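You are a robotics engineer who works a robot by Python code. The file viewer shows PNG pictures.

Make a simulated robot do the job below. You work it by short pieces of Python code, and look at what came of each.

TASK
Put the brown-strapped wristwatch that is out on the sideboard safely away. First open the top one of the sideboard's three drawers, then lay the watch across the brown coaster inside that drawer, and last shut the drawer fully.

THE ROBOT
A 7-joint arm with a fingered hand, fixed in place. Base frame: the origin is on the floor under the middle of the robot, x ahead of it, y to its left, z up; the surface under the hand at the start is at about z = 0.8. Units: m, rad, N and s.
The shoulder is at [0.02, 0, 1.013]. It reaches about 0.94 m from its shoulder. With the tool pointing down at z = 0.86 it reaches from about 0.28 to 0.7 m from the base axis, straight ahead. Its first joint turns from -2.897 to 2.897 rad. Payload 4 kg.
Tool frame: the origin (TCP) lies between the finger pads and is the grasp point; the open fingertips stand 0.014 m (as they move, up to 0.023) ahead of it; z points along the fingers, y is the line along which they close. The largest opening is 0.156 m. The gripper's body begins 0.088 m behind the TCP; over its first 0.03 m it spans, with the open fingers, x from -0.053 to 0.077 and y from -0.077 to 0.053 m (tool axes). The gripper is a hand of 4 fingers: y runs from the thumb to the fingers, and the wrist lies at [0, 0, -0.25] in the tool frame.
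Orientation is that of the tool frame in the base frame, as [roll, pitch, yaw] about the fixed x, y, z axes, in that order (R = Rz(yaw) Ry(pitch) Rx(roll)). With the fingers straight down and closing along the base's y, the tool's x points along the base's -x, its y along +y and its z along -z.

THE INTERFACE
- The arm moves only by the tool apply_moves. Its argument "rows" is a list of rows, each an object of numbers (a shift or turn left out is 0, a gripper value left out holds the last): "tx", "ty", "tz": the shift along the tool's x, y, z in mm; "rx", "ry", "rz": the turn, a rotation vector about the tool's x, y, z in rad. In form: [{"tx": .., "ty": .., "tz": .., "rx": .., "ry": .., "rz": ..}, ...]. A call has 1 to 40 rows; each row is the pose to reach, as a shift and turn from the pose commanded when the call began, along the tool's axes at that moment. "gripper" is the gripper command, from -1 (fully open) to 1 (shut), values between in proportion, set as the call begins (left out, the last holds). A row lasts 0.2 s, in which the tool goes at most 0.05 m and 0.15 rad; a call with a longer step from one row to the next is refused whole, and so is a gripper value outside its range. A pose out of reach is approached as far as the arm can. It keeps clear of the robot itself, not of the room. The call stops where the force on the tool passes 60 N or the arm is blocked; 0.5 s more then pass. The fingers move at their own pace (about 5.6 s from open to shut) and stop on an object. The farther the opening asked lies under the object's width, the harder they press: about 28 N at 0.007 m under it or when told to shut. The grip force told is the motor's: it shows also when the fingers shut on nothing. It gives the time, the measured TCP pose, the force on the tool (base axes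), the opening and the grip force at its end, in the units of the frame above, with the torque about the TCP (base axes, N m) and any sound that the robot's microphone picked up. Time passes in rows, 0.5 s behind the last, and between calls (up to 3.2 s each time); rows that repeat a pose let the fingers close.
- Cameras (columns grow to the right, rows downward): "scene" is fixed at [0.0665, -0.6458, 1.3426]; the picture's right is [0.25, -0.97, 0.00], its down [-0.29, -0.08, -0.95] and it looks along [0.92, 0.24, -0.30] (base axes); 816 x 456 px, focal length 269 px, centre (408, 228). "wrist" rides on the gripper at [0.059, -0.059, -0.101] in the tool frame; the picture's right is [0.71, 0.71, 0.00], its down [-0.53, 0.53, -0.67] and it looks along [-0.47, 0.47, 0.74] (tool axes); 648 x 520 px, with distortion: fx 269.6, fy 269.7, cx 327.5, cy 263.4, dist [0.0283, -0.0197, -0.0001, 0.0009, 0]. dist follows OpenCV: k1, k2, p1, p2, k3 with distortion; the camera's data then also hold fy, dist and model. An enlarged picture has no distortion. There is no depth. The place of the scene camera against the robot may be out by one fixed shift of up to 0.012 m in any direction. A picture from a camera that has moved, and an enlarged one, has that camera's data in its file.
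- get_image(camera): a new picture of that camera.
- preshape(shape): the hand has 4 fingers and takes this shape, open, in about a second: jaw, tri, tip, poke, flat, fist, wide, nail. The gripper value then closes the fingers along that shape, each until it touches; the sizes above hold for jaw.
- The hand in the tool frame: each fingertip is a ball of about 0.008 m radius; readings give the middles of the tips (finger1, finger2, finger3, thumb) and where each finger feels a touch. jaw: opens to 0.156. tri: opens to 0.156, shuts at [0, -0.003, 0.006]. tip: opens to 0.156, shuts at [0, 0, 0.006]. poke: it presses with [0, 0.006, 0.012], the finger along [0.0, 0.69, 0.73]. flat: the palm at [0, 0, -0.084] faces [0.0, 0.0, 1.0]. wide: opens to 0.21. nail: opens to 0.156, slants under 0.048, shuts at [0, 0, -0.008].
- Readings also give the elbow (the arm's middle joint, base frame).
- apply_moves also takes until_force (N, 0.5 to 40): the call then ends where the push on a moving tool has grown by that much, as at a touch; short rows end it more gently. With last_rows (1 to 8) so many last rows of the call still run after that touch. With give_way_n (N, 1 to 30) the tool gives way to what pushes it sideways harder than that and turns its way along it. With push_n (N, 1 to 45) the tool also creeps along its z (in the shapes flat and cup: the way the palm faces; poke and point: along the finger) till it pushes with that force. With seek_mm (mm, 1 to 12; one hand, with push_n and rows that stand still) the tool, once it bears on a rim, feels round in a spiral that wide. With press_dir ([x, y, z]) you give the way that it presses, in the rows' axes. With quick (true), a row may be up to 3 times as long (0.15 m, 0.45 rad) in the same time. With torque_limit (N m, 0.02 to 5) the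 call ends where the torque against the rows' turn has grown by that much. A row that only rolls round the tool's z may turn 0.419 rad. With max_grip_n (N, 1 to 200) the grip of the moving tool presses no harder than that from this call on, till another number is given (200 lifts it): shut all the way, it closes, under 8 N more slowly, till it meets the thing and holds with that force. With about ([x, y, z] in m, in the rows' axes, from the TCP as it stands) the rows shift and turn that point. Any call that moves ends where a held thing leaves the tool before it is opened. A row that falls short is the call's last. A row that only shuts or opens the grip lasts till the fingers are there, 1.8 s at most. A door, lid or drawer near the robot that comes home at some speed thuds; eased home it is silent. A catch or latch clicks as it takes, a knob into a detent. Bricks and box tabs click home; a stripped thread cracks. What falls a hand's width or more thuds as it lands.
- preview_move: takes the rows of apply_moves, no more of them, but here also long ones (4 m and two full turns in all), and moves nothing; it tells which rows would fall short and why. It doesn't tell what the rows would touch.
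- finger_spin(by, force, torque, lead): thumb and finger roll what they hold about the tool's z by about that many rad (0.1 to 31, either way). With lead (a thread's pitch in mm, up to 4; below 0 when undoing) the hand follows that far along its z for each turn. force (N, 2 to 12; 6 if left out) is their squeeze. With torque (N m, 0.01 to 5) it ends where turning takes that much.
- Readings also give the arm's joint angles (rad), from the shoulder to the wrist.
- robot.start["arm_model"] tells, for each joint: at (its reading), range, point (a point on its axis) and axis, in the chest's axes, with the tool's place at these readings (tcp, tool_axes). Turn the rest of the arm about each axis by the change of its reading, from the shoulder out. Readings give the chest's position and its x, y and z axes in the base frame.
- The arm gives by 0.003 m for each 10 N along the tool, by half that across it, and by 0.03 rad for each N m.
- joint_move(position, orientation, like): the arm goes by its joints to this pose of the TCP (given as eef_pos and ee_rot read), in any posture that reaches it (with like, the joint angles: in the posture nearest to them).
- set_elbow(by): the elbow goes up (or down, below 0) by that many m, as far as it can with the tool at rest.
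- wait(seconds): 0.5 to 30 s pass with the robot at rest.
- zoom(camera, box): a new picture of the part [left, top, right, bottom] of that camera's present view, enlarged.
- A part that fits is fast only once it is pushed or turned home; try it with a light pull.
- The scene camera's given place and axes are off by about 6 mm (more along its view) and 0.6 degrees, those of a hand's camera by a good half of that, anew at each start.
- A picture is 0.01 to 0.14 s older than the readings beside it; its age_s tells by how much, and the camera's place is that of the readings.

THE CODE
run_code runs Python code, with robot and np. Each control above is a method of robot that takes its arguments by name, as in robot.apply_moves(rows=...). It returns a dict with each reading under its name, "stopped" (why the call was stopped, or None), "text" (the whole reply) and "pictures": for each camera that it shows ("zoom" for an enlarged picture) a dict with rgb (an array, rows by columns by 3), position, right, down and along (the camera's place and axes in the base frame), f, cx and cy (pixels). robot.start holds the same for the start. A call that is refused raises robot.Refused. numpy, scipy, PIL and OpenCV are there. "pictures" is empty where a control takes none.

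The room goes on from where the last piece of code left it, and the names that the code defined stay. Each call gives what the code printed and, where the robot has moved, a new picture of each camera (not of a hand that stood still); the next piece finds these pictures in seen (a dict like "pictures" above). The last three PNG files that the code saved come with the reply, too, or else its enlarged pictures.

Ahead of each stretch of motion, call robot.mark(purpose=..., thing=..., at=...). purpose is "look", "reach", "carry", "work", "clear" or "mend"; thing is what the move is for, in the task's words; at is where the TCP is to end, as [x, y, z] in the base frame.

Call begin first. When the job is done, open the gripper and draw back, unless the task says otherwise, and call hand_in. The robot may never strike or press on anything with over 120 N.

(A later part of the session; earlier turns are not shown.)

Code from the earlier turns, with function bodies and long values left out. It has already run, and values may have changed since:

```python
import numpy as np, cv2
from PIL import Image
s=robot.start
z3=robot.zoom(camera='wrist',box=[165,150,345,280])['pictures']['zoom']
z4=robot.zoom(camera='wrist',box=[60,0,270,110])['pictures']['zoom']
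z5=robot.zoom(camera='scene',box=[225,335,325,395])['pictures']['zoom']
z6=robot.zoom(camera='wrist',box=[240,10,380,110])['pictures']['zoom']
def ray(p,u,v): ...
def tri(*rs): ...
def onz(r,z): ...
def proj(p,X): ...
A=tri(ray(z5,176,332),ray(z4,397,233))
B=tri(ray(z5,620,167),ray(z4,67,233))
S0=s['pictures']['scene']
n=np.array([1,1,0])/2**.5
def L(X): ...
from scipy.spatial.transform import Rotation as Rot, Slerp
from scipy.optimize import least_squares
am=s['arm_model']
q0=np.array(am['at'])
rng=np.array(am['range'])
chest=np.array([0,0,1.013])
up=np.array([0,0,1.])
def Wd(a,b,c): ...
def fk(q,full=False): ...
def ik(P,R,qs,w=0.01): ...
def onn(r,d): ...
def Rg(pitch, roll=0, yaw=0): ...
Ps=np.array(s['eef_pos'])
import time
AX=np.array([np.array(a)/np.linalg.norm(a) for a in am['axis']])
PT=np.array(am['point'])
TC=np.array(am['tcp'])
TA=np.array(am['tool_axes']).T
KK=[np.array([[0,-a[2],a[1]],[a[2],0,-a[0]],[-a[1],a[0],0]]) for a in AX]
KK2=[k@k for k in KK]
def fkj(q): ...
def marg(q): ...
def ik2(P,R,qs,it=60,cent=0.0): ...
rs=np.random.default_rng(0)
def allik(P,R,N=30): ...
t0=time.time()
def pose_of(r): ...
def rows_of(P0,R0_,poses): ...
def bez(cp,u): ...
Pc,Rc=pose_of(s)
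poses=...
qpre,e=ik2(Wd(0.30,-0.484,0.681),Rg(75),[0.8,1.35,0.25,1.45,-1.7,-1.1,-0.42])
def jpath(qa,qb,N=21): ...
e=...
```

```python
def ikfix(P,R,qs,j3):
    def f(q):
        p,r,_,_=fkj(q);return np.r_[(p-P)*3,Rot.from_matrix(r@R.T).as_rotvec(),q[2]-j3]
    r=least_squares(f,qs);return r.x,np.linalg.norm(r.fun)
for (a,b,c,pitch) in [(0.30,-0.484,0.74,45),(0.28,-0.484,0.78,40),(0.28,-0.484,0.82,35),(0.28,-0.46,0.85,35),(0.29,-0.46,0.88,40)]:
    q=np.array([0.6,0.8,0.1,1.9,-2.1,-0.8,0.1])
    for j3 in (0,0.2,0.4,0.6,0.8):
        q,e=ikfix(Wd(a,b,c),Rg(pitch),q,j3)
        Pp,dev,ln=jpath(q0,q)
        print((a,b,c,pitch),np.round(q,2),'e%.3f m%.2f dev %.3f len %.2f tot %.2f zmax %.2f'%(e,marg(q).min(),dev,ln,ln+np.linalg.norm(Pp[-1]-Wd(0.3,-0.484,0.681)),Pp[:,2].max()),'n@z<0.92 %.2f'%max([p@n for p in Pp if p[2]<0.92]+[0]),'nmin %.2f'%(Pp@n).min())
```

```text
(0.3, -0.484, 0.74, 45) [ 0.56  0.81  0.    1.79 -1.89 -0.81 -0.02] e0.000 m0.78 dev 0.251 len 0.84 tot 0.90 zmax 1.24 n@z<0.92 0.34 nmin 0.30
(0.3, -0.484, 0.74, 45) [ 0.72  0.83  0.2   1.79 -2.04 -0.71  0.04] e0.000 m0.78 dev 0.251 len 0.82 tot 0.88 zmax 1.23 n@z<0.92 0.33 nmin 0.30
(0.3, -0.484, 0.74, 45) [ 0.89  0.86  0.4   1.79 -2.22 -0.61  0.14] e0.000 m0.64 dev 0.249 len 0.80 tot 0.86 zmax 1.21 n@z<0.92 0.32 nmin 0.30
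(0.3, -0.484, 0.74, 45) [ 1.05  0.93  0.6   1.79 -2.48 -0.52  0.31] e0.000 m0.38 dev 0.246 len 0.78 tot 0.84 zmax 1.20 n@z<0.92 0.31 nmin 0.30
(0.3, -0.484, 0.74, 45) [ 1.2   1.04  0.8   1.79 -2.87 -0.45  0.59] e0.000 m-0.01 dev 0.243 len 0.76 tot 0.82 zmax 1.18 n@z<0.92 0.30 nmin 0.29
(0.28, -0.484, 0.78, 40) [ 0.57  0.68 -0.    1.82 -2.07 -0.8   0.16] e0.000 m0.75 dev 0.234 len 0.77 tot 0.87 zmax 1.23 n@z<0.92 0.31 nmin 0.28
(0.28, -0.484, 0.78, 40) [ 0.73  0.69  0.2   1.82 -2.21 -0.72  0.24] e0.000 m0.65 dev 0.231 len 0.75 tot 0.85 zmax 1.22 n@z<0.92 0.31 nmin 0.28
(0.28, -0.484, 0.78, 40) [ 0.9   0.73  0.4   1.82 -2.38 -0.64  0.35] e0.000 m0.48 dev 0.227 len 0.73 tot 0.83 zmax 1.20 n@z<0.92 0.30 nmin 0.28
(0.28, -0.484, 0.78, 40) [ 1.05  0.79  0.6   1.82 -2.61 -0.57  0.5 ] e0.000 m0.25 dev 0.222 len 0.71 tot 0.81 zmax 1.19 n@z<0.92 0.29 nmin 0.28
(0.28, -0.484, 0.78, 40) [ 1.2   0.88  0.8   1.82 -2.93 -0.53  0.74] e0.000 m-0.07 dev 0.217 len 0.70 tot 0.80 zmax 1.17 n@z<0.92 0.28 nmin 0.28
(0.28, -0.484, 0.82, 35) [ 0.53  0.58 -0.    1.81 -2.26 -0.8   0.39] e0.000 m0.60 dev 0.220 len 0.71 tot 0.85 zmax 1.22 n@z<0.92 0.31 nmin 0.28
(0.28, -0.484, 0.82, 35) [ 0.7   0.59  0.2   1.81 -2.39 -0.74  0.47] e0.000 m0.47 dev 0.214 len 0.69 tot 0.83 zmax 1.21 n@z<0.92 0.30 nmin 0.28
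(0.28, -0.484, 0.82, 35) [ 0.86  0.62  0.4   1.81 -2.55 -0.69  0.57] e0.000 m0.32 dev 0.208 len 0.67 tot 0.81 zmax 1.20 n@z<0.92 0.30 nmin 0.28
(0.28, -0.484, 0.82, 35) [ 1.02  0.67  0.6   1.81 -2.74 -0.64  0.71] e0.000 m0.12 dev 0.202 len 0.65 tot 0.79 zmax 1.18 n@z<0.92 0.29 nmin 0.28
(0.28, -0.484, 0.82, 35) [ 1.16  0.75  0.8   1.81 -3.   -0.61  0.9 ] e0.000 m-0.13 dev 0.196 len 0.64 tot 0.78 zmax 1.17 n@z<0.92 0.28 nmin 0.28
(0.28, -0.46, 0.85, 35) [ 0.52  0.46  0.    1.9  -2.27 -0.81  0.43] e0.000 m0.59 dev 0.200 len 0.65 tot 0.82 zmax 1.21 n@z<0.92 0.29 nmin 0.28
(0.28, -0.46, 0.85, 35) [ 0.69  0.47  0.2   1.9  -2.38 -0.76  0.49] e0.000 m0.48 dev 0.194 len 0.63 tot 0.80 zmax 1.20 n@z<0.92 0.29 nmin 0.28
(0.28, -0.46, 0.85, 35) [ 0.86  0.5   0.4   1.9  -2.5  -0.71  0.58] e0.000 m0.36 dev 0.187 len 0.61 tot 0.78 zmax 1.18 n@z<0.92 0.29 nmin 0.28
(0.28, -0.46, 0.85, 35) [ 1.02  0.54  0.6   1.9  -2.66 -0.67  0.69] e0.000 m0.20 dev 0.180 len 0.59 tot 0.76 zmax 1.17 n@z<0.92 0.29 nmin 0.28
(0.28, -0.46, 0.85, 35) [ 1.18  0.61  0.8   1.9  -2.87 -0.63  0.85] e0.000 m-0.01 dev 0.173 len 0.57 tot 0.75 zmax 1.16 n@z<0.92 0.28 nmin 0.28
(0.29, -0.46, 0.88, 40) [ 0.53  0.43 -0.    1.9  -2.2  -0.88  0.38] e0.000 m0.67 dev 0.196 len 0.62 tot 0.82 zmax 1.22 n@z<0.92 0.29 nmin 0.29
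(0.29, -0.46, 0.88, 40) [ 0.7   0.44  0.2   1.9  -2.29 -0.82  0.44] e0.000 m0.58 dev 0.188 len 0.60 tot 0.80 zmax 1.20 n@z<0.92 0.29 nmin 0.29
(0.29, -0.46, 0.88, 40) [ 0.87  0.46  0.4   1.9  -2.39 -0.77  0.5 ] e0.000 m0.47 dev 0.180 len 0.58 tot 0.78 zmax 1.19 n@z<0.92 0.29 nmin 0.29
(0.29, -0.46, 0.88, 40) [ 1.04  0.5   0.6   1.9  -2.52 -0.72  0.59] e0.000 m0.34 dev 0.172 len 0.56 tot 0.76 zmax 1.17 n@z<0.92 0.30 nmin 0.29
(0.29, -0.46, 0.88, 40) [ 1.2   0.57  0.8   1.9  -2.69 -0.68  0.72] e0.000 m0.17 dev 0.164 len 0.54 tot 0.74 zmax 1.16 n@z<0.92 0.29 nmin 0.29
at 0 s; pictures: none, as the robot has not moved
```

```python
def G(w): return 1-2*w/0.156
def show(r):
    P,R=pose_of(r)
    print('stopped',r['stopped'],'| L',L(P),'z',L(R[:,2]),'F(L)',L(np.array(r['wrist_force'])));print(r['text'])
def ease(N): 
    u=np.linspace(0,1,N+1)[1:];return 0.5*u+0.5*(3*u*u-2*u**3)
def go(poses,**kw):
    global Pc,Rc,last
    r=robot.apply_moves(rows=rows_of(Pc,Rc,poses),**kw);last=r
    if r['stopped'] or 'give_way_n' in kw or 'push_n' in kw: Pc,Rc=pose_of(r)
    else: Pc,Rc=poses[-1]
    show(r);return r
def prev(poses):
    x=robot.preview_move(rows=rows_of(Pc,Rc,poses))['text'];print(x);return x
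H=Wd(0.400,-0.4845,0.654)
robot.mark(purpose='reach',thing='handle of the top drawer',at=H.tolist())
P1,R1=Wd(0.29,-0.46,0.88),Rg(40)
r=robot.joint_move(position=P1.tolist(),orientation=Rot.from_matrix(R1).as_euler('xyz').tolist(),like=[0.87,0.46,0.4,1.9,-2.39,-0.77,0.5])
show(r);last=r
Pm,Rm=pose_of(r)
if not r['stopped'] and np.linalg.norm(Pm-P1)<0.004:
    Pc,Rc=Pm,Rm
    zt=Rg(75)[:,2];P2=H-0.06*zt
    poses=[(bez([Pc,Wd(0.27,-0.484,0.76),H-0.14*zt,P2],u),Rg(40+35*min(1,u*1.2))) for u in ease(14)]
    x=prev(poses)
    if 'would fall short' not in x: go(poses,gripper=G(0.065))
```

```text
stopped None | L [ 0.2905 -0.46    0.8787] z [ 0.6438 -0.0012 -0.7652] F(L) [ 0.1414  0.1414 -0.1   ]
clock: 3.7
eef_pos: [0.5307, -0.1199, 0.8787]
ee_rot: [2.607, 0.475, 3.012]
wrist_force: [0.0, 0.2, -0.1]
moment: [0.01, 0.0, 0.01]
gripper_width: 0.1559
gripper_force: 0.1
shape: jaw
fingertips: [[0.0866, -0.0003, 0.0064], [0.0004, 0.0863, 0.0061], [-0.086, -0.0002, 0.0052], [-0.0006, -0.0856, 0.0057]]
joint angles: [0.894, 0.461, 0.426, 1.899, -2.4, -0.764, 0.506]
elbow: [0.1429, -0.1275, 1.2898]
chest position: [-0.0005, -0.0011, 1.013]
chest axes: [[1.0, 0.0, 0.0], [0.0, 1.0, 0.0], [0.0, 0.0, 1.0]]
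every row is in reach
fingertips at the last pose, as now bent (base frame): [[0.533, -0.065, 0.611], [0.556, -0.043, 0.728], [0.642, -0.129, 0.728], [0.619, -0.151, 0.61]]
stopped None | L [ 0.3417 -0.4843  0.6716] z [ 0.9653  0.002  -0.2611] F(L) [ 0.495  0.495 -0.6  ]
clock: 7.1
eef_pos: [0.5841, -0.1008, 0.6716]
ee_rot: [1.935, 0.748, 2.612]
wrist_force: [0.0, 0.7, -0.6]
moment: [-0.02, 0.0, 0.0]
gripper_width: 0.0637
gripper_force: 0.0
shape: jaw
fingertips: [[0.04, -0.0001, 0.0057], [-0.0001, 0.0399, 0.0056], [-0.0399, -0.0002, 0.0063], [-0.0001, -0.0397, 0.0061]]
joint angles: [1.098, 1.442, 0.602, 1.518, -2.098, -0.817, -0.318]
elbow: [0.1878, -0.2793, 1.0251]
joints allow a turn about the tool's z of: [3.316, -3.142]
chest position: [-0.0005, -0.0011, 1.013]
chest axes: [[1.0, 0.0, 0.0], [0.0, 1.0, 0.0], [0.0, 0.0, 1.0]]
at 7 s; pictures: scene, wrist
```

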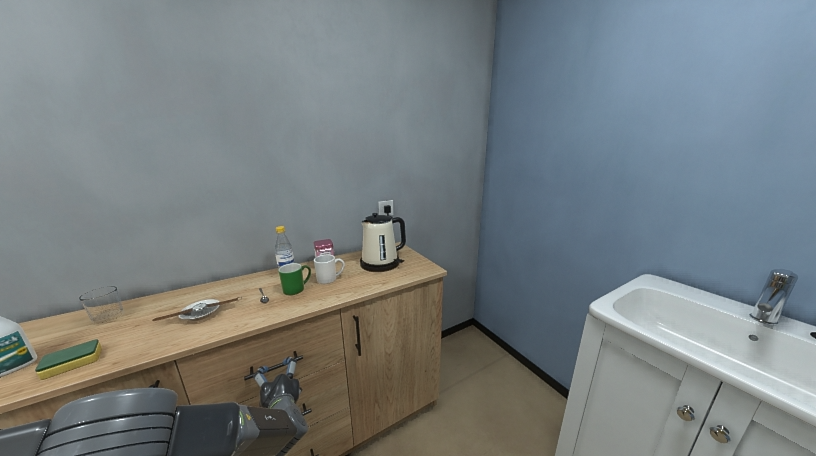

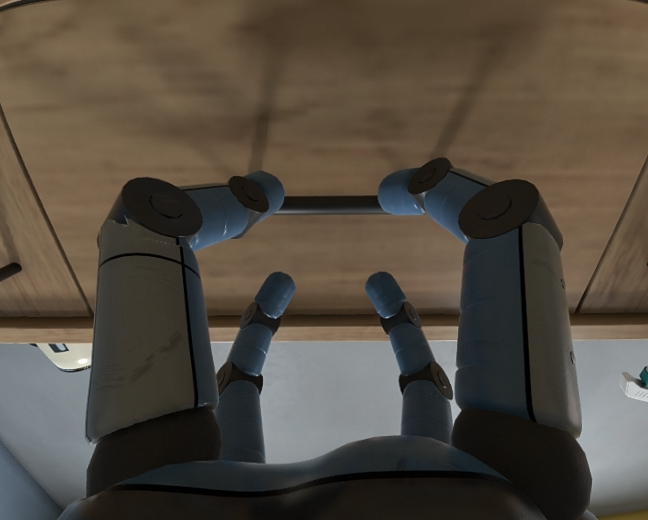

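```python
W1=seen['wrist']
print('pred',proj(W1,H),proj(W1,A[0]),proj(W1,B[0]))
za=robot.zoom(camera='wrist',box=[230,130,430,290])['pictures']['zoom']
print(proj(za,H))
col=za['rgb'][:,310:330].astype(float).mean(1)
for v in range(200,290,3): print(v,col[v].round())
print('face edges',[L(onn(ray(W1,*uv),0.438)) for uv in [(0,104),(89,313),(648,131),(577,312)]])
```

```text
pred [326.5323 192.2346] [458.8949 189.2401] [195.5687 192.732 ]
[313.1048 201.1408]
200 [123.  98.  72.]
203 [123.  99.  73.]
206 [122.  98.  72.]
209 [122.  98.  72.]
212 [109.  90.  70.]
215 [37. 29. 21.]
218 [31. 24. 18.]
221 [31. 26. 19.]
224 [31. 26. 19.]
227 [31. 26. 20.]
230 [30. 26. 20.]
233 [29. 25. 20.]
236 [28. 24. 19.]
239 [27. 24. 19.]
242 [26. 24. 21.]
245 [26. 26. 24.]
248 [28. 29. 27.]
251 [32. 33. 33.]
254 [41. 42. 43.]
257 [54. 56. 56.]
260 [72. 73. 74.]
263 [87. 89. 89.]
266 [87. 88. 88.]
269 [75. 74. 73.]
272 [66. 62. 56.]
275 [133. 112.  90.]
278 [126. 103.  78.]
281 [124. 102.  77.]
284 [123. 100.  76.]
287 [122.  98.  74.]
face edges [array([ 0.438 , -0.7138,  0.5981]), array([ 0.438 , -0.7188,  0.7779]), array([ 0.438 , -0.2511,  0.6195]), array([ 0.438 , -0.2403,  0.7806])]
at 7 s; pictures: 014_zoom.png
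```

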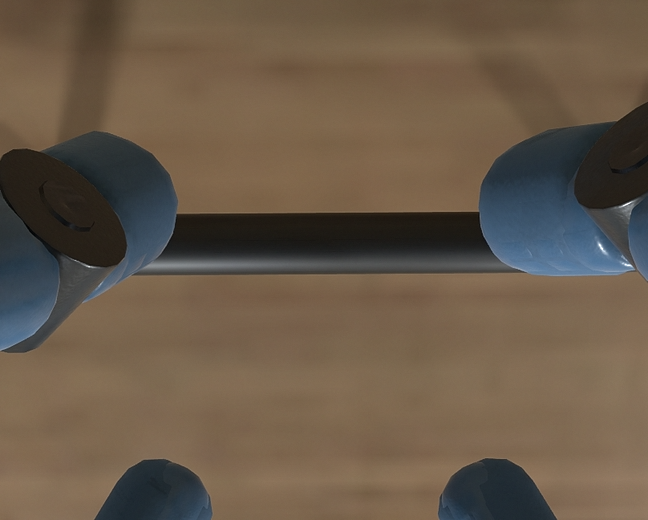

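```python
def line2(r):
    o,d=r;o=L(o);d=L(d);o[1]=0;d[1]=0;return o,d/np.linalg.norm(d)
l1=line2(ray(z4,230,233));l2=line2(ray(za,320,243.5));l3=line2(ray(z5,398,249.5))
print('wrist+wrist',tri(l1,l2));print('wrist2+scene',tri(l2,l3));print('all',tri(l1,l2,l3))
X=tri(l1,l2)[0]
for p,u,v1,v2 in [(z4,230,218.5,247.5),(za,320,213,274)]:
    a=line2(ray(p,u,v1));b=line2(ray(p,u,v2));print('dia',np.arccos(a[1]@b[1])*np.linalg.norm(X-a[0]))
Pm,Rm=pose_of(last)
for f in last['fingertips']: print(proj(W1,Pm+Rm@np.array(f)))
im=W1['rgb'].copy();im=cv2.resize(im,None,fx=2,fy=2,interpolation=cv2.INTER_CUBIC)
for f in last['fingertips']:
    Xf=Pm+Rm@np.array(f);uv=proj(W1,Xf);cv2.circle(im,tuple((uv*2).round().astype(int)),int(2*269.6*0.008/((Xf-W1['position'])@W1['along'])),(255,0,0),1)
Image.fromarray(im[250:750,350:950]).save('chk.png')
print('top edge',tri(line2(ray(z6,320,368)),line2(ray(W1,327,341))))
```

```text
wrist+wrist (array([0.3989, 0.    , 0.6624]), [np.float64(2.7755575615628914e-17), np.float64(4.163336342344337e-17)])
wrist2+scene (array([0.3918, 0.    , 0.6605]), [np.float64(1.1796119636642288e-16), np.float64(1.1102230246251565e-16)])
all (array([0.3968, 0.    , 0.6598]), [np.float64(0.002237662236279931), np.float64(0.0019675127446198634), np.float64(0.002679408425544705)])
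dia 0.011611787964124678
dia 0.012203923813375922
[391.6104 195.4251]
[376.1363 285.3321]
[278.2661 284.5317]
[262.5898 196.283 ]
top edge (array([0.4238, 0.    , 0.8034]), [np.float64(1.0408340855860843e-16), np.float64(8.326672684688674e-17)])
at 7 s; pictures: chk.png
```

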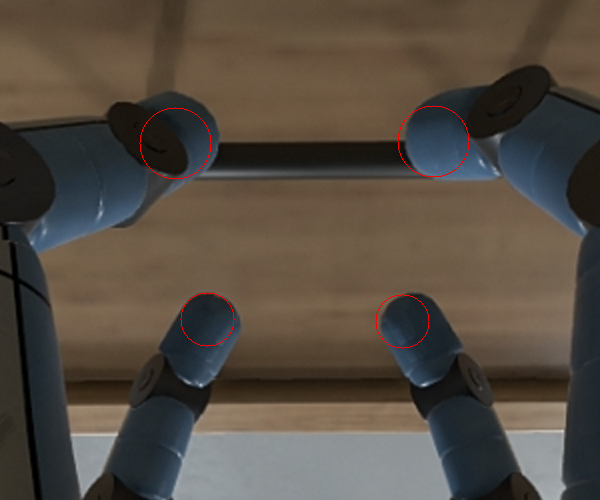

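```python
H=Wd(0.3985,-0.483,0.6615);zt=Rg(75)[:,2];Pg=H+0.004*zt
robot.mark(purpose='reach',thing='handle of the top drawer',at=Pg.tolist())
Pa=Pc.copy()
r=go([(bez([Pa,Pg-0.03*zt,Pg],u),Rg(75)) for u in ease(5)],gripper=G(0.048))
if not r['stopped'] and np.linalg.norm(r['wrist_force'])<4:
    r=go([(Pc,Rc)],gripper=1)
```

```text
stopped None | L [ 0.4007 -0.4832  0.6631] z [ 0.9652  0.0025 -0.2616] F(L) [ 0.   0.  -0.3]
clock: 8.5
eef_pos: [0.625, -0.0583, 0.6631]
ee_rot: [1.935, 0.746, 2.612]
wrist_force: [0.0, 0.0, -0.3]
moment: [0.0, 0.03, 0.03]
gripper_width: 0.0482
gripper_force: 0.1
shape: jaw
fingertips: [[0.032, 0.0002, 0.0065], [-0.0001, 0.0317, 0.0064], [-0.0325, 0.0001, 0.0056], [0.0009, -0.0321, 0.0059]]
joint angles: [1.0, 1.51, 0.66, 1.44, -2.07, -0.74, -0.311]
elbow: [0.2165, -0.2603, 1.0011]
joints allow a turn about the tool's z of: [3.316, -3.142]
chest position: [-0.0005, -0.0011, 1.013]
chest axes: [[1.0, 0.0, 0.0], [0.0, 1.0, 0.0], [0.0, 0.0, 1.0]]
stopped None | L [ 0.4035 -0.4815  0.6598] z [ 0.965   0.004  -0.2621] F(L) [ 5.5154 -1.6971  0.    ]
clock: 11.1
eef_pos: [0.6258, -0.0551, 0.6598]
ee_rot: [1.935, 0.744, 2.613]
wrist_force: [5.1, 2.7, 0.0]
mean force: [0.93, 0.8, -0.19]
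moment: [0.08, -0.01, 0.0]
gripper_width: 0.0107
gripper_force: 27.8
shape: jaw
fingertips: [[0.0065, -0.0029, 0.0036], [0.0018, 0.005, 0.0039], [-0.0056, -0.003, 0.0045], [0.0006, -0.012, 0.0047]]
joint angles: [0.995, 1.517, 0.661, 1.435, -2.068, -0.737, -0.311]
elbow: [0.2144, -0.2612, 1.004]
joints allow a turn about the tool's z of: [3.316, -3.142]
chest position: [-0.0003, -0.0011, 1.013]
chest axes: [[1.0, 0.0, -0.0002], [0.0, 1.0, 0.0], [0.0002, 0.0, 1.0]]
at 11 s; pictures: scene, wrist
```

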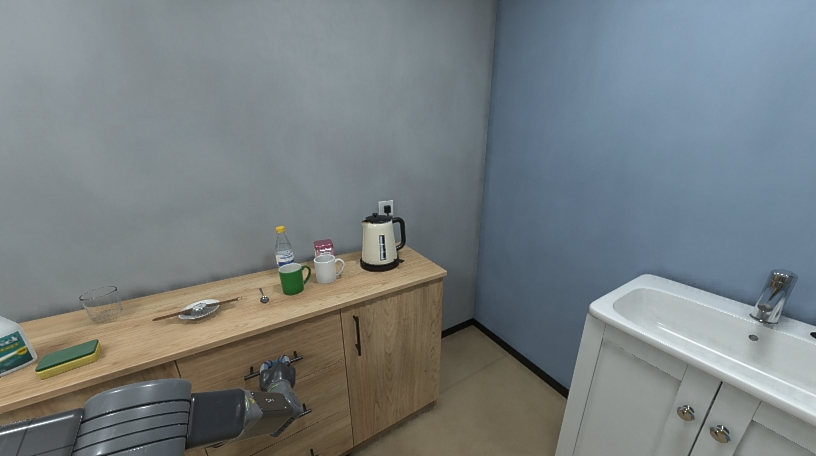

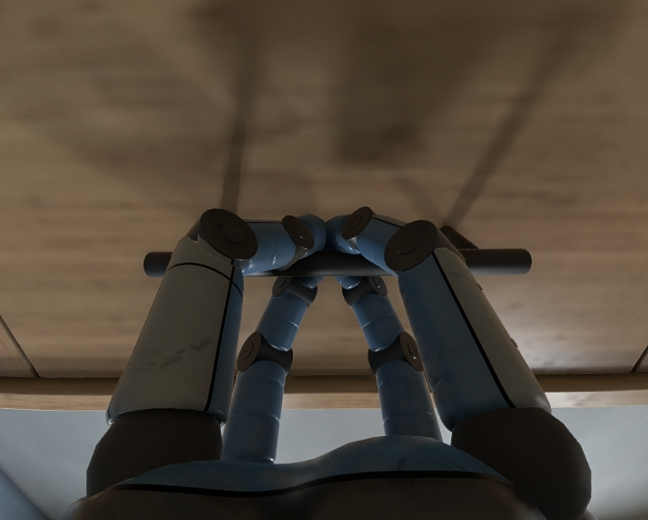

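```python
Pshut=Pc.copy()
robot.mark(purpose='work',thing='top drawer (pull it open)',at=(Pshut-0.28*n).tolist())
prev([(Pshut-0.31*n*u,Rc) for u in np.linspace(0,1,11)[1:]])
r=go([(Pshut-0.18*n*u,Rc) for u in ease(13)],give_way_n=6)
```

```text
every row is in reach
fingertips at the last pose, as now bent (base frame): [[0.405, -0.273, 0.654], [0.405, -0.269, 0.663], [0.413, -0.277, 0.662], [0.413, -0.281, 0.653]]
stopped None | L [ 0.2259 -0.4823  0.6594] z [ 0.9656  0.0054 -0.2598] F(L) [11.8794 -2.1213 -2.2   ]
clock: 14.3
eef_pos: [0.5008, -0.1813, 0.6594]
ee_rot: [1.931, 0.742, 2.611]
wrist_force: [9.9, 6.9, -2.2]
moment: [0.11, -0.03, -0.01]
gripper_width: 0.0106
gripper_force: 28.0
shape: jaw
fingertips: [[0.0063, -0.0029, 0.0041], [0.0022, 0.0041, 0.0036], [-0.0056, -0.003, 0.0045], [0.0006, -0.012, 0.0047]]
joint angles: [1.232, 1.4, 0.457, 1.524, -2.176, -1.018, -0.325]
elbow: [0.1448, -0.3028, 1.0365]
joints allow a turn about the tool's z of: [3.491, -2.967]
chest position: [-0.0003, -0.001, 1.013]
chest axes: [[1.0, 0.0, -0.0003], [0.0, 1.0, -0.0001], [0.0003, 0.0001, 1.0]]
at 14 s; pictures: scene, wrist
```

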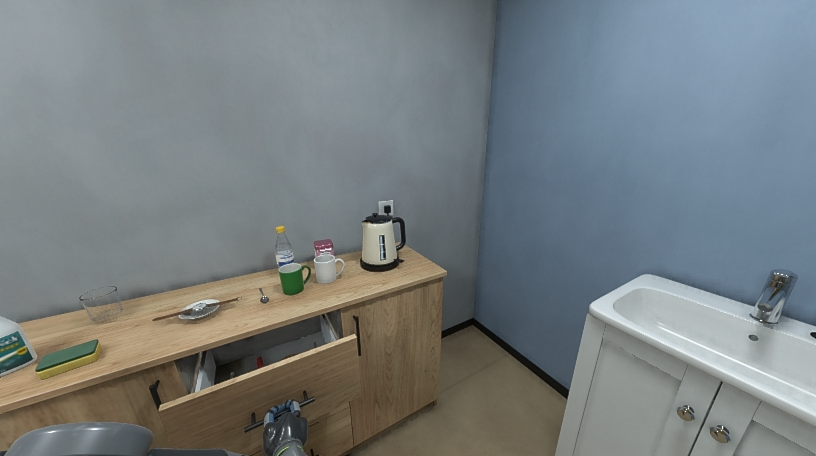

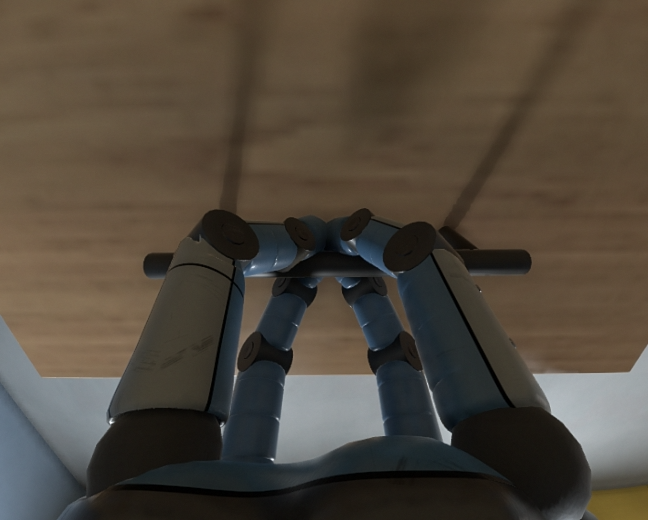

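```python
zd=robot.zoom(camera='scene',box=[170,300,370,410])['pictures']['zoom']
Image.fromarray((255*(zd['rgb']/255.)**0.6).astype(np.uint8)).save('zd.png')
```

```text
at 14 s; pictures: zd.png
```

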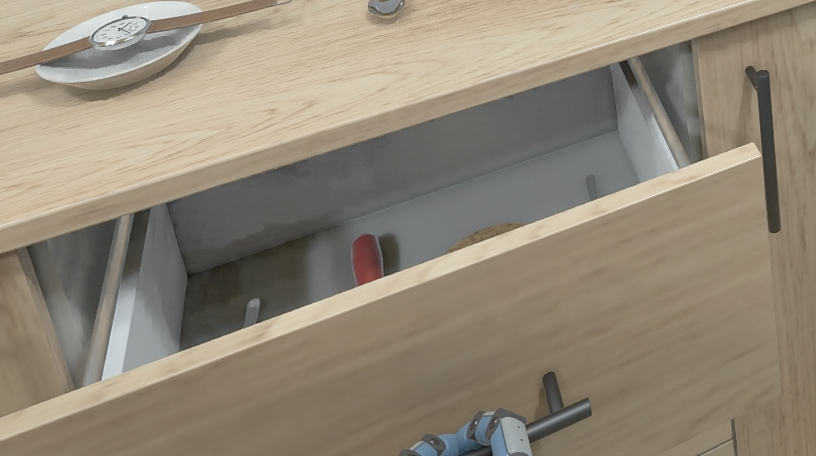

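```python
print('face top',L(onn(ray(zd,760,155),0.26)),L(onn(ray(zd,0,443),0.26)))
for z in (0.55,0.57,0.59,0.62):
    print(z,[L(onz(ray(zd,*uv),z)) for uv in [(188,276),(617,129),(490,226),(449,251),(523,225),(366,235)]])
```

```text
face top [ 0.26   -0.7145  0.7738] [ 0.26   -0.2704  0.7681]
0.55 [array([ 0.6357, -0.2937,  0.55  ]), array([ 0.6412, -0.6784,  0.55  ]), array([ 0.561 , -0.5392,  0.55  ]), array([ 0.5471, -0.5016,  0.55  ]), array([ 0.5463, -0.5668,  0.55  ]), array([ 0.6088, -0.4358,  0.55  ])]
0.57 [array([ 0.6093, -0.299 ,  0.57  ]), array([ 0.6147, -0.674 ,  0.57  ]), array([ 0.5366, -0.5383,  0.57  ]), array([ 0.523 , -0.5016,  0.57  ]), array([ 0.5222, -0.5652,  0.57  ]), array([ 0.5831, -0.4376,  0.57  ])]
0.59 [array([ 0.5829, -0.3043,  0.59  ]), array([ 0.5882, -0.6696,  0.59  ]), array([ 0.5121, -0.5374,  0.59  ]), array([ 0.4989, -0.5017,  0.59  ]), array([ 0.498 , -0.5636,  0.59  ]), array([ 0.5574, -0.4393,  0.59  ])]
0.62 [array([ 0.5433, -0.3123,  0.62  ]), array([ 0.5484, -0.663 ,  0.62  ]), array([ 0.4753, -0.5361,  0.62  ]), array([ 0.4626, -0.5018,  0.62  ]), array([ 0.4619, -0.5612,  0.62  ]), array([ 0.5189, -0.4418,  0.62  ])]
at 14 s; pictures: none, as the robot has not moved
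```

```python
Pa=Pc.copy()
robot.mark(purpose='work',thing='top drawer (pull it open)',at=(Pa-0.145*n).tolist())
poses=[(Pa-0.145*n*u,Rc) for u in np.linspace(0,1,30)[1:]]
x=prev(poses)
if 'would fall short' not in x: r=go(poses,give_way_n=6,until_force=10)
```

```text
every row is in reach
fingertips at the last pose, as now bent (base frame): [[0.395, -0.284, 0.655], [0.395, -0.281, 0.663], [0.402, -0.288, 0.663], [0.402, -0.292, 0.653]]
stopped stopped in row 29: the force on the tool changed by as much as was asked; the commanded pose now lies on the row's line, as far along as the tool got | L [ 0.096  -0.4816  0.6598] z [ 0.9675  0.0056 -0.2529] F(L) [ 3.1113 -0.8485 -0.5   ]
clock: 20.5
eef_pos: [0.4084, -0.2727, 0.6598]
ee_rot: [1.921, 0.742, 2.604]
wrist_force: [2.8, 1.6, -0.5]
moment: [0.07, 0.05, -0.03]
gripper_width: 0.0103
gripper_force: 28.2
shape: jaw
fingertips: [[0.0063, -0.0029, 0.0041], [0.0022, 0.0041, 0.0036], [-0.0056, -0.003, 0.0045], [-0.0002, -0.0109, 0.0035]]
joint angles: [1.349, 1.389, 0.3, 1.407, -2.269, -1.274, -0.3]
elbow: [0.1043, -0.3174, 1.0378]
joints allow a turn about the tool's z of: [3.491, -2.967]
chest position: [-0.0005, -0.0011, 1.013]
chest axes: [[1.0, -0.0002, -0.0001], [0.0002, 1.0, 0.0], [0.0001, 0.0, 1.0]]
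stopped in row 29: the force on the tool changed by as much as was asked; the commanded pose now lies on the row's line, as far along as the tool got
at 21 s; pictures: scene, wrist
```

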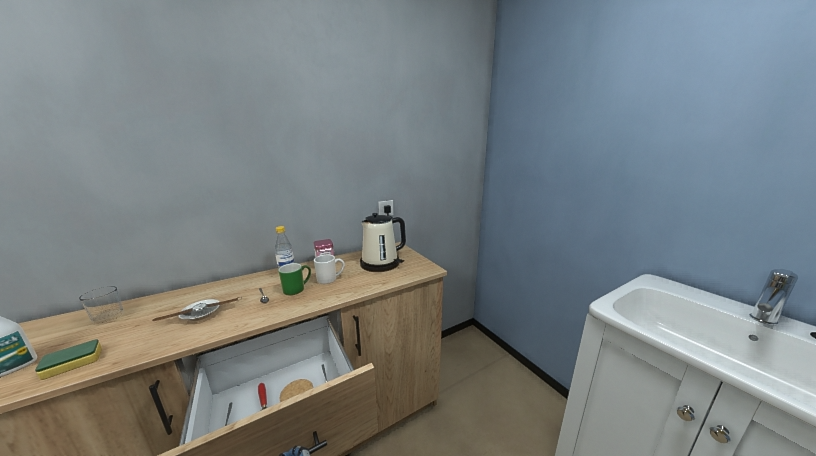

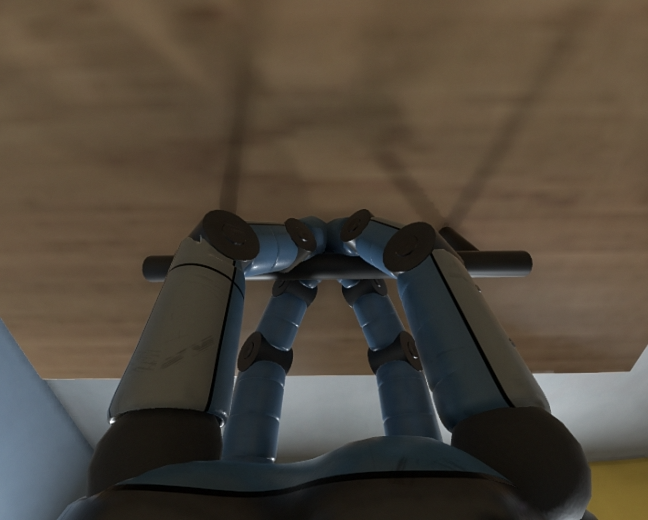

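```python
Popen=Pc.copy();Ropen=Rc.copy()
ze=robot.zoom(camera='scene',box=[140,305,390,450])['pictures']['zoom']
zf=robot.zoom(camera='scene',box=[235,350,355,420])['pictures']['zoom']
zw=robot.zoom(camera='scene',box=[170,290,230,325])['pictures']['zoom']
```

```text
at 21 s; pictures: 025_zoom.png, 026_zoom.png, 027_zoom.png
```

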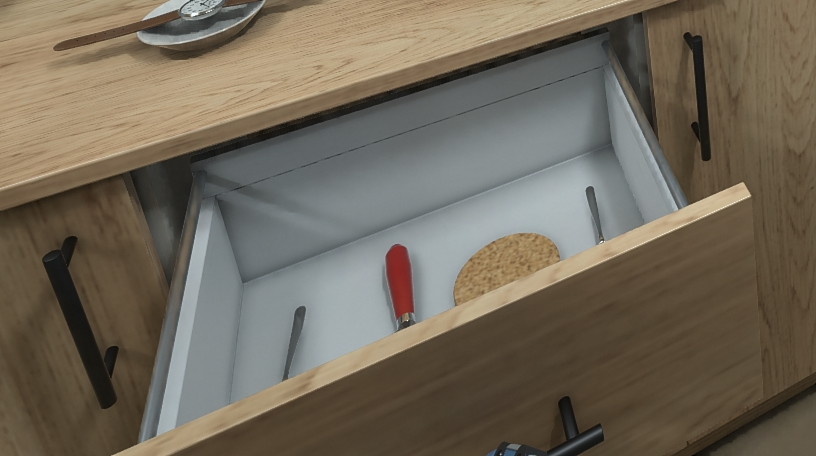

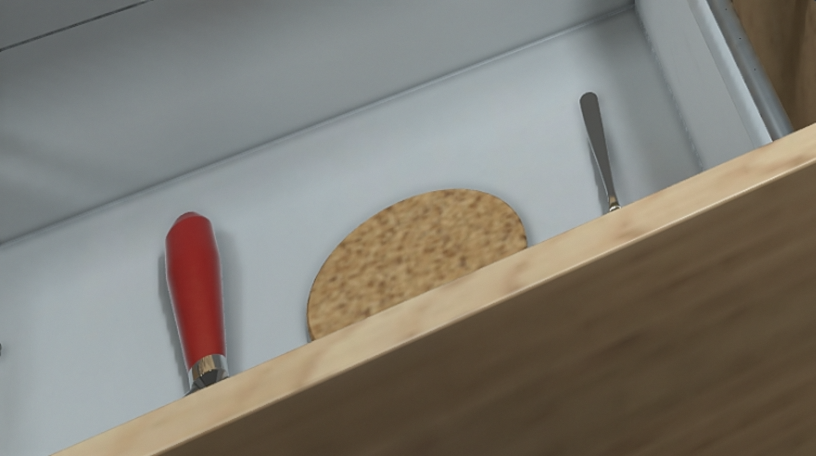

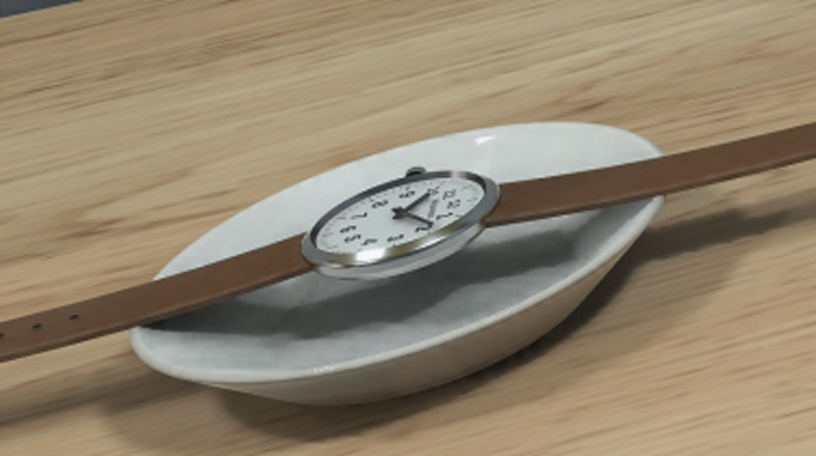

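```python
def sh(r,d): return (r[0]+d,r[1])
for nm,a,b in [('BL',(188,276),(243,282)),('BR',(617,129),(611,145)),('spoonR',(591,175),(590,186)),('spoonL',(254,298),(301,306)),('red',(366,234),(397,244))]:
    X,e=tri(sh(ray(zd,*a),-0.130*n),ray(ze,*b));print(nm,L(X),e[0])
def circ(pts):
    pts=np.array(pts)[:,:2];c=np.linalg.lstsq(np.c_[2*pts,np.ones(len(pts))],(pts**2).sum(1),rcond=None)[0]
    rr=np.sqrt(c[2]+c[:2]@c[:2]);return c[:2],round(rr,4),np.abs(np.linalg.norm(pts-c[:2],axis=1)-rr).max().round(4)
cp=[(313,338),(308,310),(316,278),(340,245),(380,212),(420,194),(460,189),(495,196),(518,215),(527,243)]
for z in (0.55,0.56,0.57):
    print(z,'coaster',circ([L(onz(ray(zf,*uv),z)) for uv in cp]),'red',L(onz(ray(zf,189,222),z+.01)),L(onz(ray(zf,207,370),z+.01)),'spoon',L(onz(ray(zf,589,93),z)),L(onz(ray(zf,614,208),z)),'back',L(onz(ray(ze,243,282),z)),L(onz(ray(ze,611,145),z)))
print('face top inner',L(onz(ray(ze,744,182),0.775)),L(onz(ray(ze,120,453),0.775)),'outer',L(onz(ray(ze,751,195),0.775)))
for z in (0.822,0.828):
    print(z,'saucer',circ([L(onz(ray(z3,*uv),z)) for uv in [(175,232),(200,171),(270,144),(350,164),(410,215),(432,285),(400,348),(335,364),(260,348),(205,305)]]))
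    print('case',circ([L(onz(ray(z3,*uv),z+0.004)) for uv in [(255,264),(266,237),(294,228),(330,240),(352,274),(340,303),(312,312),(275,299)]]))
    print('strap',[L(onz(ray(z3,*uv),z)) for uv in [(580,265),(500,247),(500,283),(100,247),(100,283),(35,265),(314,322)]])
```

```text
BL [ 0.4733 -0.2998  0.5746] 0.000491425415896352
BR [ 0.4323 -0.6648  0.6094] 0.0004668683875413703
spoonR [ 0.4084 -0.6321  0.5856] 0.00017437098265819765
spoonL [ 0.3918 -0.3548  0.5938] 6.68051334184362e-05
red [ 0.4215 -0.4392  0.5957] 0.0005833411183537839
0.55 coaster (array([ 0.3706, -0.5339]), np.float64(0.0522), np.float64(0.0006)) red [ 0.4549 -0.4348  0.56  ] [ 0.3578 -0.4373  0.56  ] spoon [ 0.4465 -0.6376  0.55  ] [ 0.3606 -0.6298  0.55  ] back [ 0.5018 -0.2927  0.55  ] [ 0.5004 -0.6773  0.55  ]
0.56 coaster (array([ 0.3608, -0.5335]), np.float64(0.0515), np.float64(0.0006)) red [ 0.4439 -0.4357  0.57  ] [ 0.348  -0.4381  0.57  ] spoon [ 0.4357 -0.6359  0.56  ] [ 0.3508 -0.6282  0.56  ] back [ 0.4903 -0.2953  0.56  ] [ 0.4889 -0.6752  0.56  ]
0.57 coaster (array([ 0.3509, -0.5331]), np.float64(0.0509), np.float64(0.0006)) red [ 0.4328 -0.4366  0.58  ] [ 0.3382 -0.439   0.58  ] spoon [ 0.4249 -0.6342  0.57  ] [ 0.3411 -0.6266  0.57  ] back [ 0.4788 -0.298   0.57  ] [ 0.4775 -0.673   0.57  ]
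face top inner [ 0.1409 -0.715   0.775 ] [ 0.1383 -0.2976  0.775 ] outer [ 0.1249 -0.7145  0.775 ]
0.822 saucer (array([ 0.5951, -0.2991]), np.float64(0.0547), np.float64(0.0022))
case (array([ 0.596 , -0.2996]), np.float64(0.0209), np.float64(0.0004))
strap [array([ 0.595 , -0.1807,  0.822 ]), array([ 0.5862, -0.2148,  0.822 ]), array([ 0.6043, -0.2158,  0.822 ]), array([ 0.5866, -0.3856,  0.822 ]), array([ 0.6048, -0.3915,  0.822 ]), array([ 0.5956, -0.4167,  0.822 ]), array([ 0.6254, -0.3013,  0.822 ])]
0.828 saucer (array([ 0.5914, -0.2971]), np.float64(0.0538), np.float64(0.0021))
case (array([ 0.5922, -0.2976]), np.float64(0.0205), np.float64(0.0004))
strap [array([ 0.5912, -0.1807,  0.828 ]), array([ 0.5825, -0.2142,  0.828 ]), array([ 0.6004, -0.2152,  0.828 ]), array([ 0.583 , -0.3821,  0.828 ]), array([ 0.6008, -0.388 ,  0.828 ]), array([ 0.5918, -0.4127,  0.828 ]), array([ 0.6211, -0.2993,  0.828 ])]
at 21 s; pictures: none, as the robot has not moved
```

```python
def hand_pts(w):
    rr=w/2+0.008;o=[]
    for dx,dy in [(1,0),(0,1),(-1,0),(0,-1)]:
        o+=[((dx*rr,dy*rr,0.006),0.01),((dx*(rr+0.035),dy*(rr+0.035),-0.045),0.014),((dx*0.045,dy*0.045,-0.11),0.016)]
    o+=[((0.059,-0.059,-0.11),0.03),((0,0,-0.14),0.05),((0,0,-0.19),0.045),((0,0,-0.25),0.055)]
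    return o
def boxd(X,lo,hi): return np.linalg.norm(np.maximum(0,np.maximum(np.array(lo)-X,X-np.array(hi))))
BOX={'face':((0.122,-0.72,0.535),(0.146,-0.248,0.778)),'top':((0.424,-1.2,0.778),(0.85,0.3,0.803)),'sideR':((0.14,-0.69,0.55),(0.5,-0.672,0.74)),'sideL':((0.14,-0.297,0.55),(0.5,-0.28,0.74)),'back':((0.48,-0.69,0.55),(0.5,-0.28,0.74))}
def clear(poses,w):
    return {k:round(min(boxd(L(P+R@np.array(p)),*b)-rad for P,R in poses for p,rad in hand_pts(w)),3) for k,b in BOX.items()}
Pv=Wd(0.33,-0.42,0.885)
def sm(u): u=np.clip(u,0,1);return 3*u*u-2*u**3
path1=[(bez([Pc,Wd(-0.015,-0.482,0.68),Wd(0.03,-0.482,0.93),Pv],u),Rg(75*(1-np.clip((u-0.12)/0.88,0,1)))) for u in ease(20)]
for P,R in path1: print(L(P),clear([(P,R)],0.062)['face'])
Pw=Wd(0.595,-0.2995,0.83)
more=[(Pv+(Pw+0.06*up-Pv)*u,Rg(0)) for u in (0.25,.5,.75,1)]+[(Pw,Rg(0)),(Pw+0.07*up,Rg(0))]+[(Pw+0.07*up+(Wd(0.29,-0.52,0.86)-Pw-0.07*up)*u,Rg(0,0,-80*u)) for u in (0.25,.5,.75,1)]+[(Wd(0.29,-0.53,0.72),Rg(0,0,-80)),(Wd(0.35,-0.533,0.62),Rg(0,0,-80)),(Wd(0.35,-0.533,0.57),Rg(0,0,-80))]
prev(path1+more)
print(clear(more[-3:],0.06))
Image.fromarray(cv2.resize(S0['rgb'][110:300,0:190],None,fx=4,fy=4,interpolation=cv2.INTER_CUBIC)).save('hand.png')
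print([proj(S0,Ps+up*h) for h in (0,0.1,0.15,0.2,0.25)])
```

```text
[ 0.0868 -0.4816  0.6621] 0.012
[ 0.0766 -0.4817  0.6664] 0.022
[ 0.0662 -0.4816  0.6732] 0.033
[ 0.0565 -0.4815  0.6831] 0.041
[ 0.0485 -0.4813  0.6962] 0.048
[ 0.0429 -0.4808  0.7123] 0.051
[ 0.0406 -0.4799  0.7312] 0.052
[ 0.0422 -0.4786  0.7522] 0.048
[ 0.0482 -0.4767  0.7744] 0.042
[ 0.0589 -0.4742  0.7969] 0.041
[ 0.0743 -0.4709  0.8186] 0.047
[ 0.0945 -0.4669  0.8385] 0.053
[ 0.1189 -0.4621  0.8559] 0.055
[ 0.147  -0.4567  0.8699] 0.066
[ 0.1779 -0.4506  0.8803] 0.079
[ 0.2105 -0.4442  0.8869] 0.094
[ 0.2435 -0.4376  0.89  ] 0.114
[ 0.2755 -0.4312  0.8902] 0.136
[ 0.3049 -0.4252  0.8882] 0.157
[ 0.33  -0.42   0.885] 0.176
every row is in reach
fingertips at the last pose, as now bent (base frame): [[0.62, -0.125, 0.566], [0.627, -0.128, 0.566], [0.622, -0.136, 0.566], [0.613, -0.133, 0.567]]
{'face': np.float64(0.07), 'top': np.float64(0.021), 'sideR': np.float64(0.065), 'sideL': np.float64(0.124), 'back': np.float64(0.056)}
[array([100.7798, 258.1917]), array([ 85.1532, 216.7567]), array([ 76.7281, 194.4172]), array([ 67.8516, 170.8805]), array([ 58.4863, 146.0478])]
at 21 s; pictures: scene, wrist, hand.png
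```

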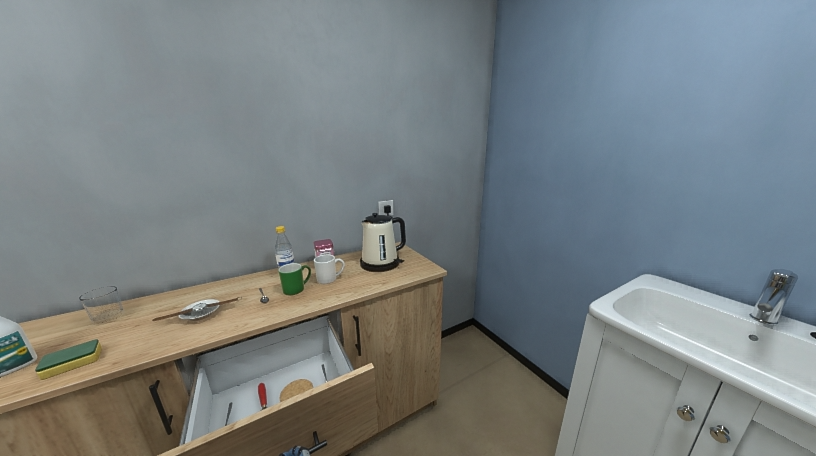

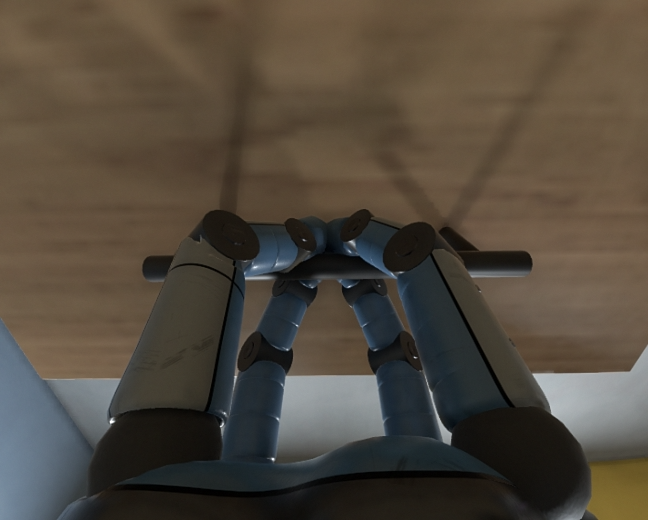

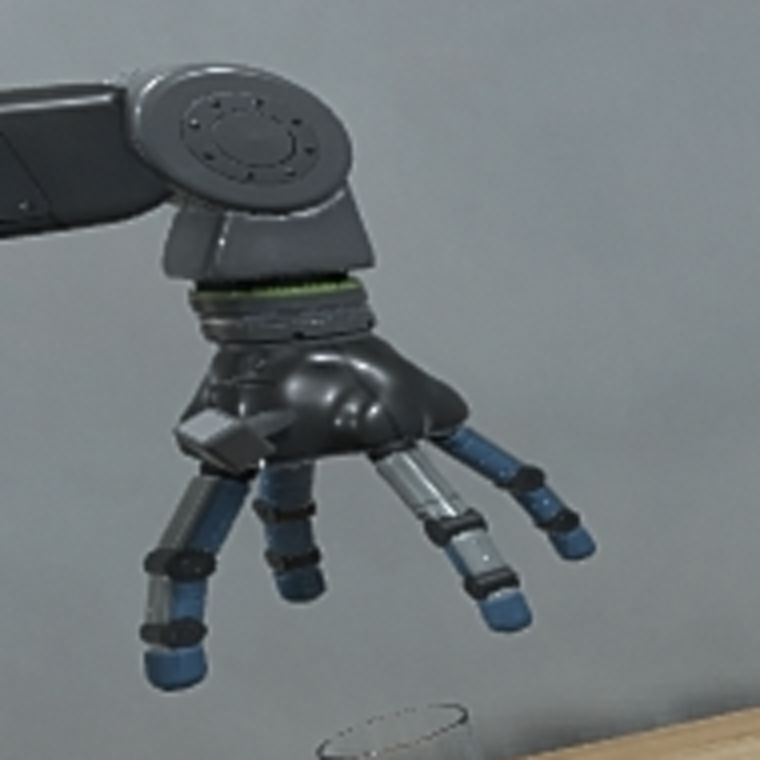

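```python
robot.mark(purpose='clear',thing='handle of the top drawer',at=Pc.tolist())
r=go([(Pc,Rc)],gripper=G(0.045))
if r['gripper_width']>0.035:
    robot.mark(purpose='reach',thing='brown-strapped wristwatch',at=Pw.tolist())
    r=go(path1,gripper=G(0.062))
```

```text
stopped None | L [ 0.0957 -0.4823  0.66  ] z [ 0.9665  0.0048 -0.2566] F(L) [-0.5657  0.     -0.6   ]
clock: 21.6
eef_pos: [0.4087, -0.2734, 0.66]
ee_rot: [1.927, 0.744, 2.608]
wrist_force: [-0.4, -0.4, -0.6]
mean force: [1.34, 0.56, -1.34]
moment: [0.04, 0.01, -0.02]
gripper_width: 0.0443
gripper_force: 0.1
shape: jaw
fingertips: [[0.0298, -0.0007, 0.0059], [0.0004, 0.0299, 0.0061], [-0.0309, 0.0004, 0.0064], [0.0, -0.0303, 0.0066]]
joint angles: [1.351, 1.386, 0.298, 1.408, -2.271, -1.276, -0.3]
elbow: [0.1029, -0.3187, 1.0381]
joints allow a turn about the tool's z of: [3.491, -2.967]
chest position: [-0.0005, -0.0011, 1.013]
chest axes: [[1.0, 0.0, 0.0], [0.0, 1.0, 0.0], [0.0, 0.0, 1.0]]
stopped None | L [ 0.3294 -0.4183  0.8836] z [-0.0018 -0.0032 -1.    ] F(L) [ 0.4243 -0.5657 -0.5   ]
clock: 26.4
eef_pos: [0.5287, -0.0628, 0.8836]
ee_rot: [-3.138, 0.001, 3.139]
wrist_force: [0.7, -0.1, -0.5]
moment: [-0.04, -0.02, -0.01]
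gripper_width: 0.0609
gripper_force: 0.1
shape: jaw
fingertips: [[0.0387, 0.0, 0.0068], [0.0001, 0.0397, 0.0056], [-0.0395, 0.0004, 0.0067], [0.0004, -0.0387, 0.0066]]
joint angles: [-0.325, 0.534, -0.581, 1.635, -2.82, -1.068, 1.227]
elbow: [0.2074, 0.0404, 1.2806]
joints allow a turn about the tool's z of: [2.269, -4.189]
chest position: [-0.0005, -0.0011, 1.013]
chest axes: [[1.0, 0.0001, 0.0], [-0.0001, 1.0, 0.0], [0.0, 0.0, 1.0]]
at 26 s; pictures: scene, wrist
```

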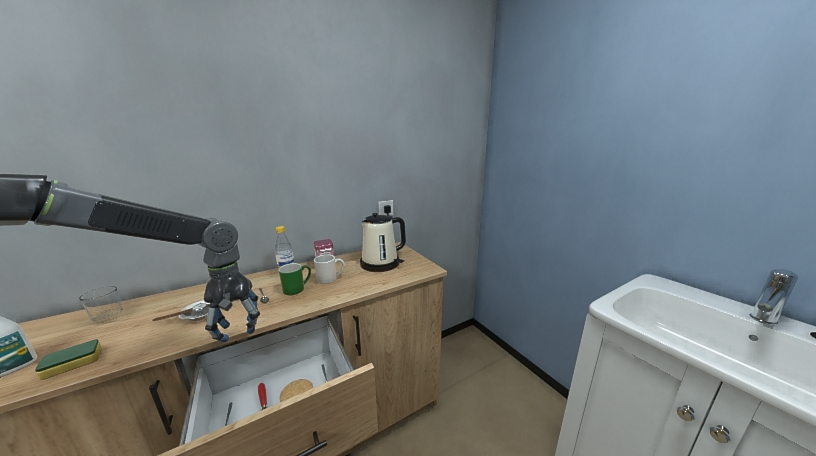

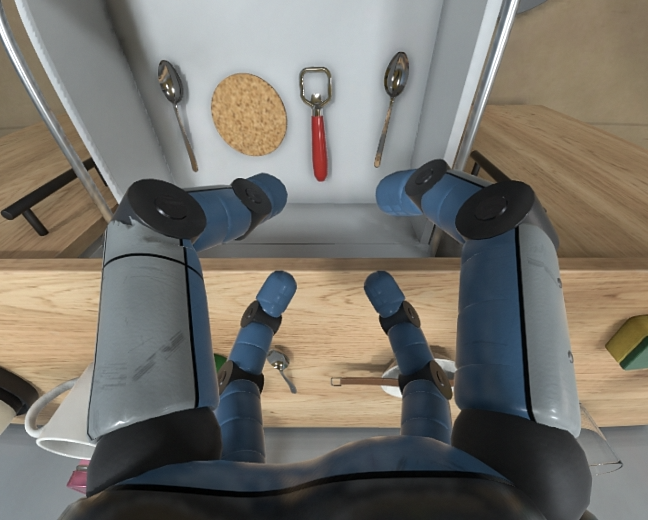

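```python
W2=seen['wrist']
zg=robot.zoom(camera='wrist',box=[140,20,380,212])['pictures']['zoom']
zh=robot.zoom(camera='wrist',box=[300,330,420,426])['pictures']['zoom']
zi=robot.zoom(camera='scene',box=[130,205,330,350])['pictures']['zoom']
```

```text
at 26 s; pictures: 033_zoom.png, 034_zoom.png, 035_zoom.png
```

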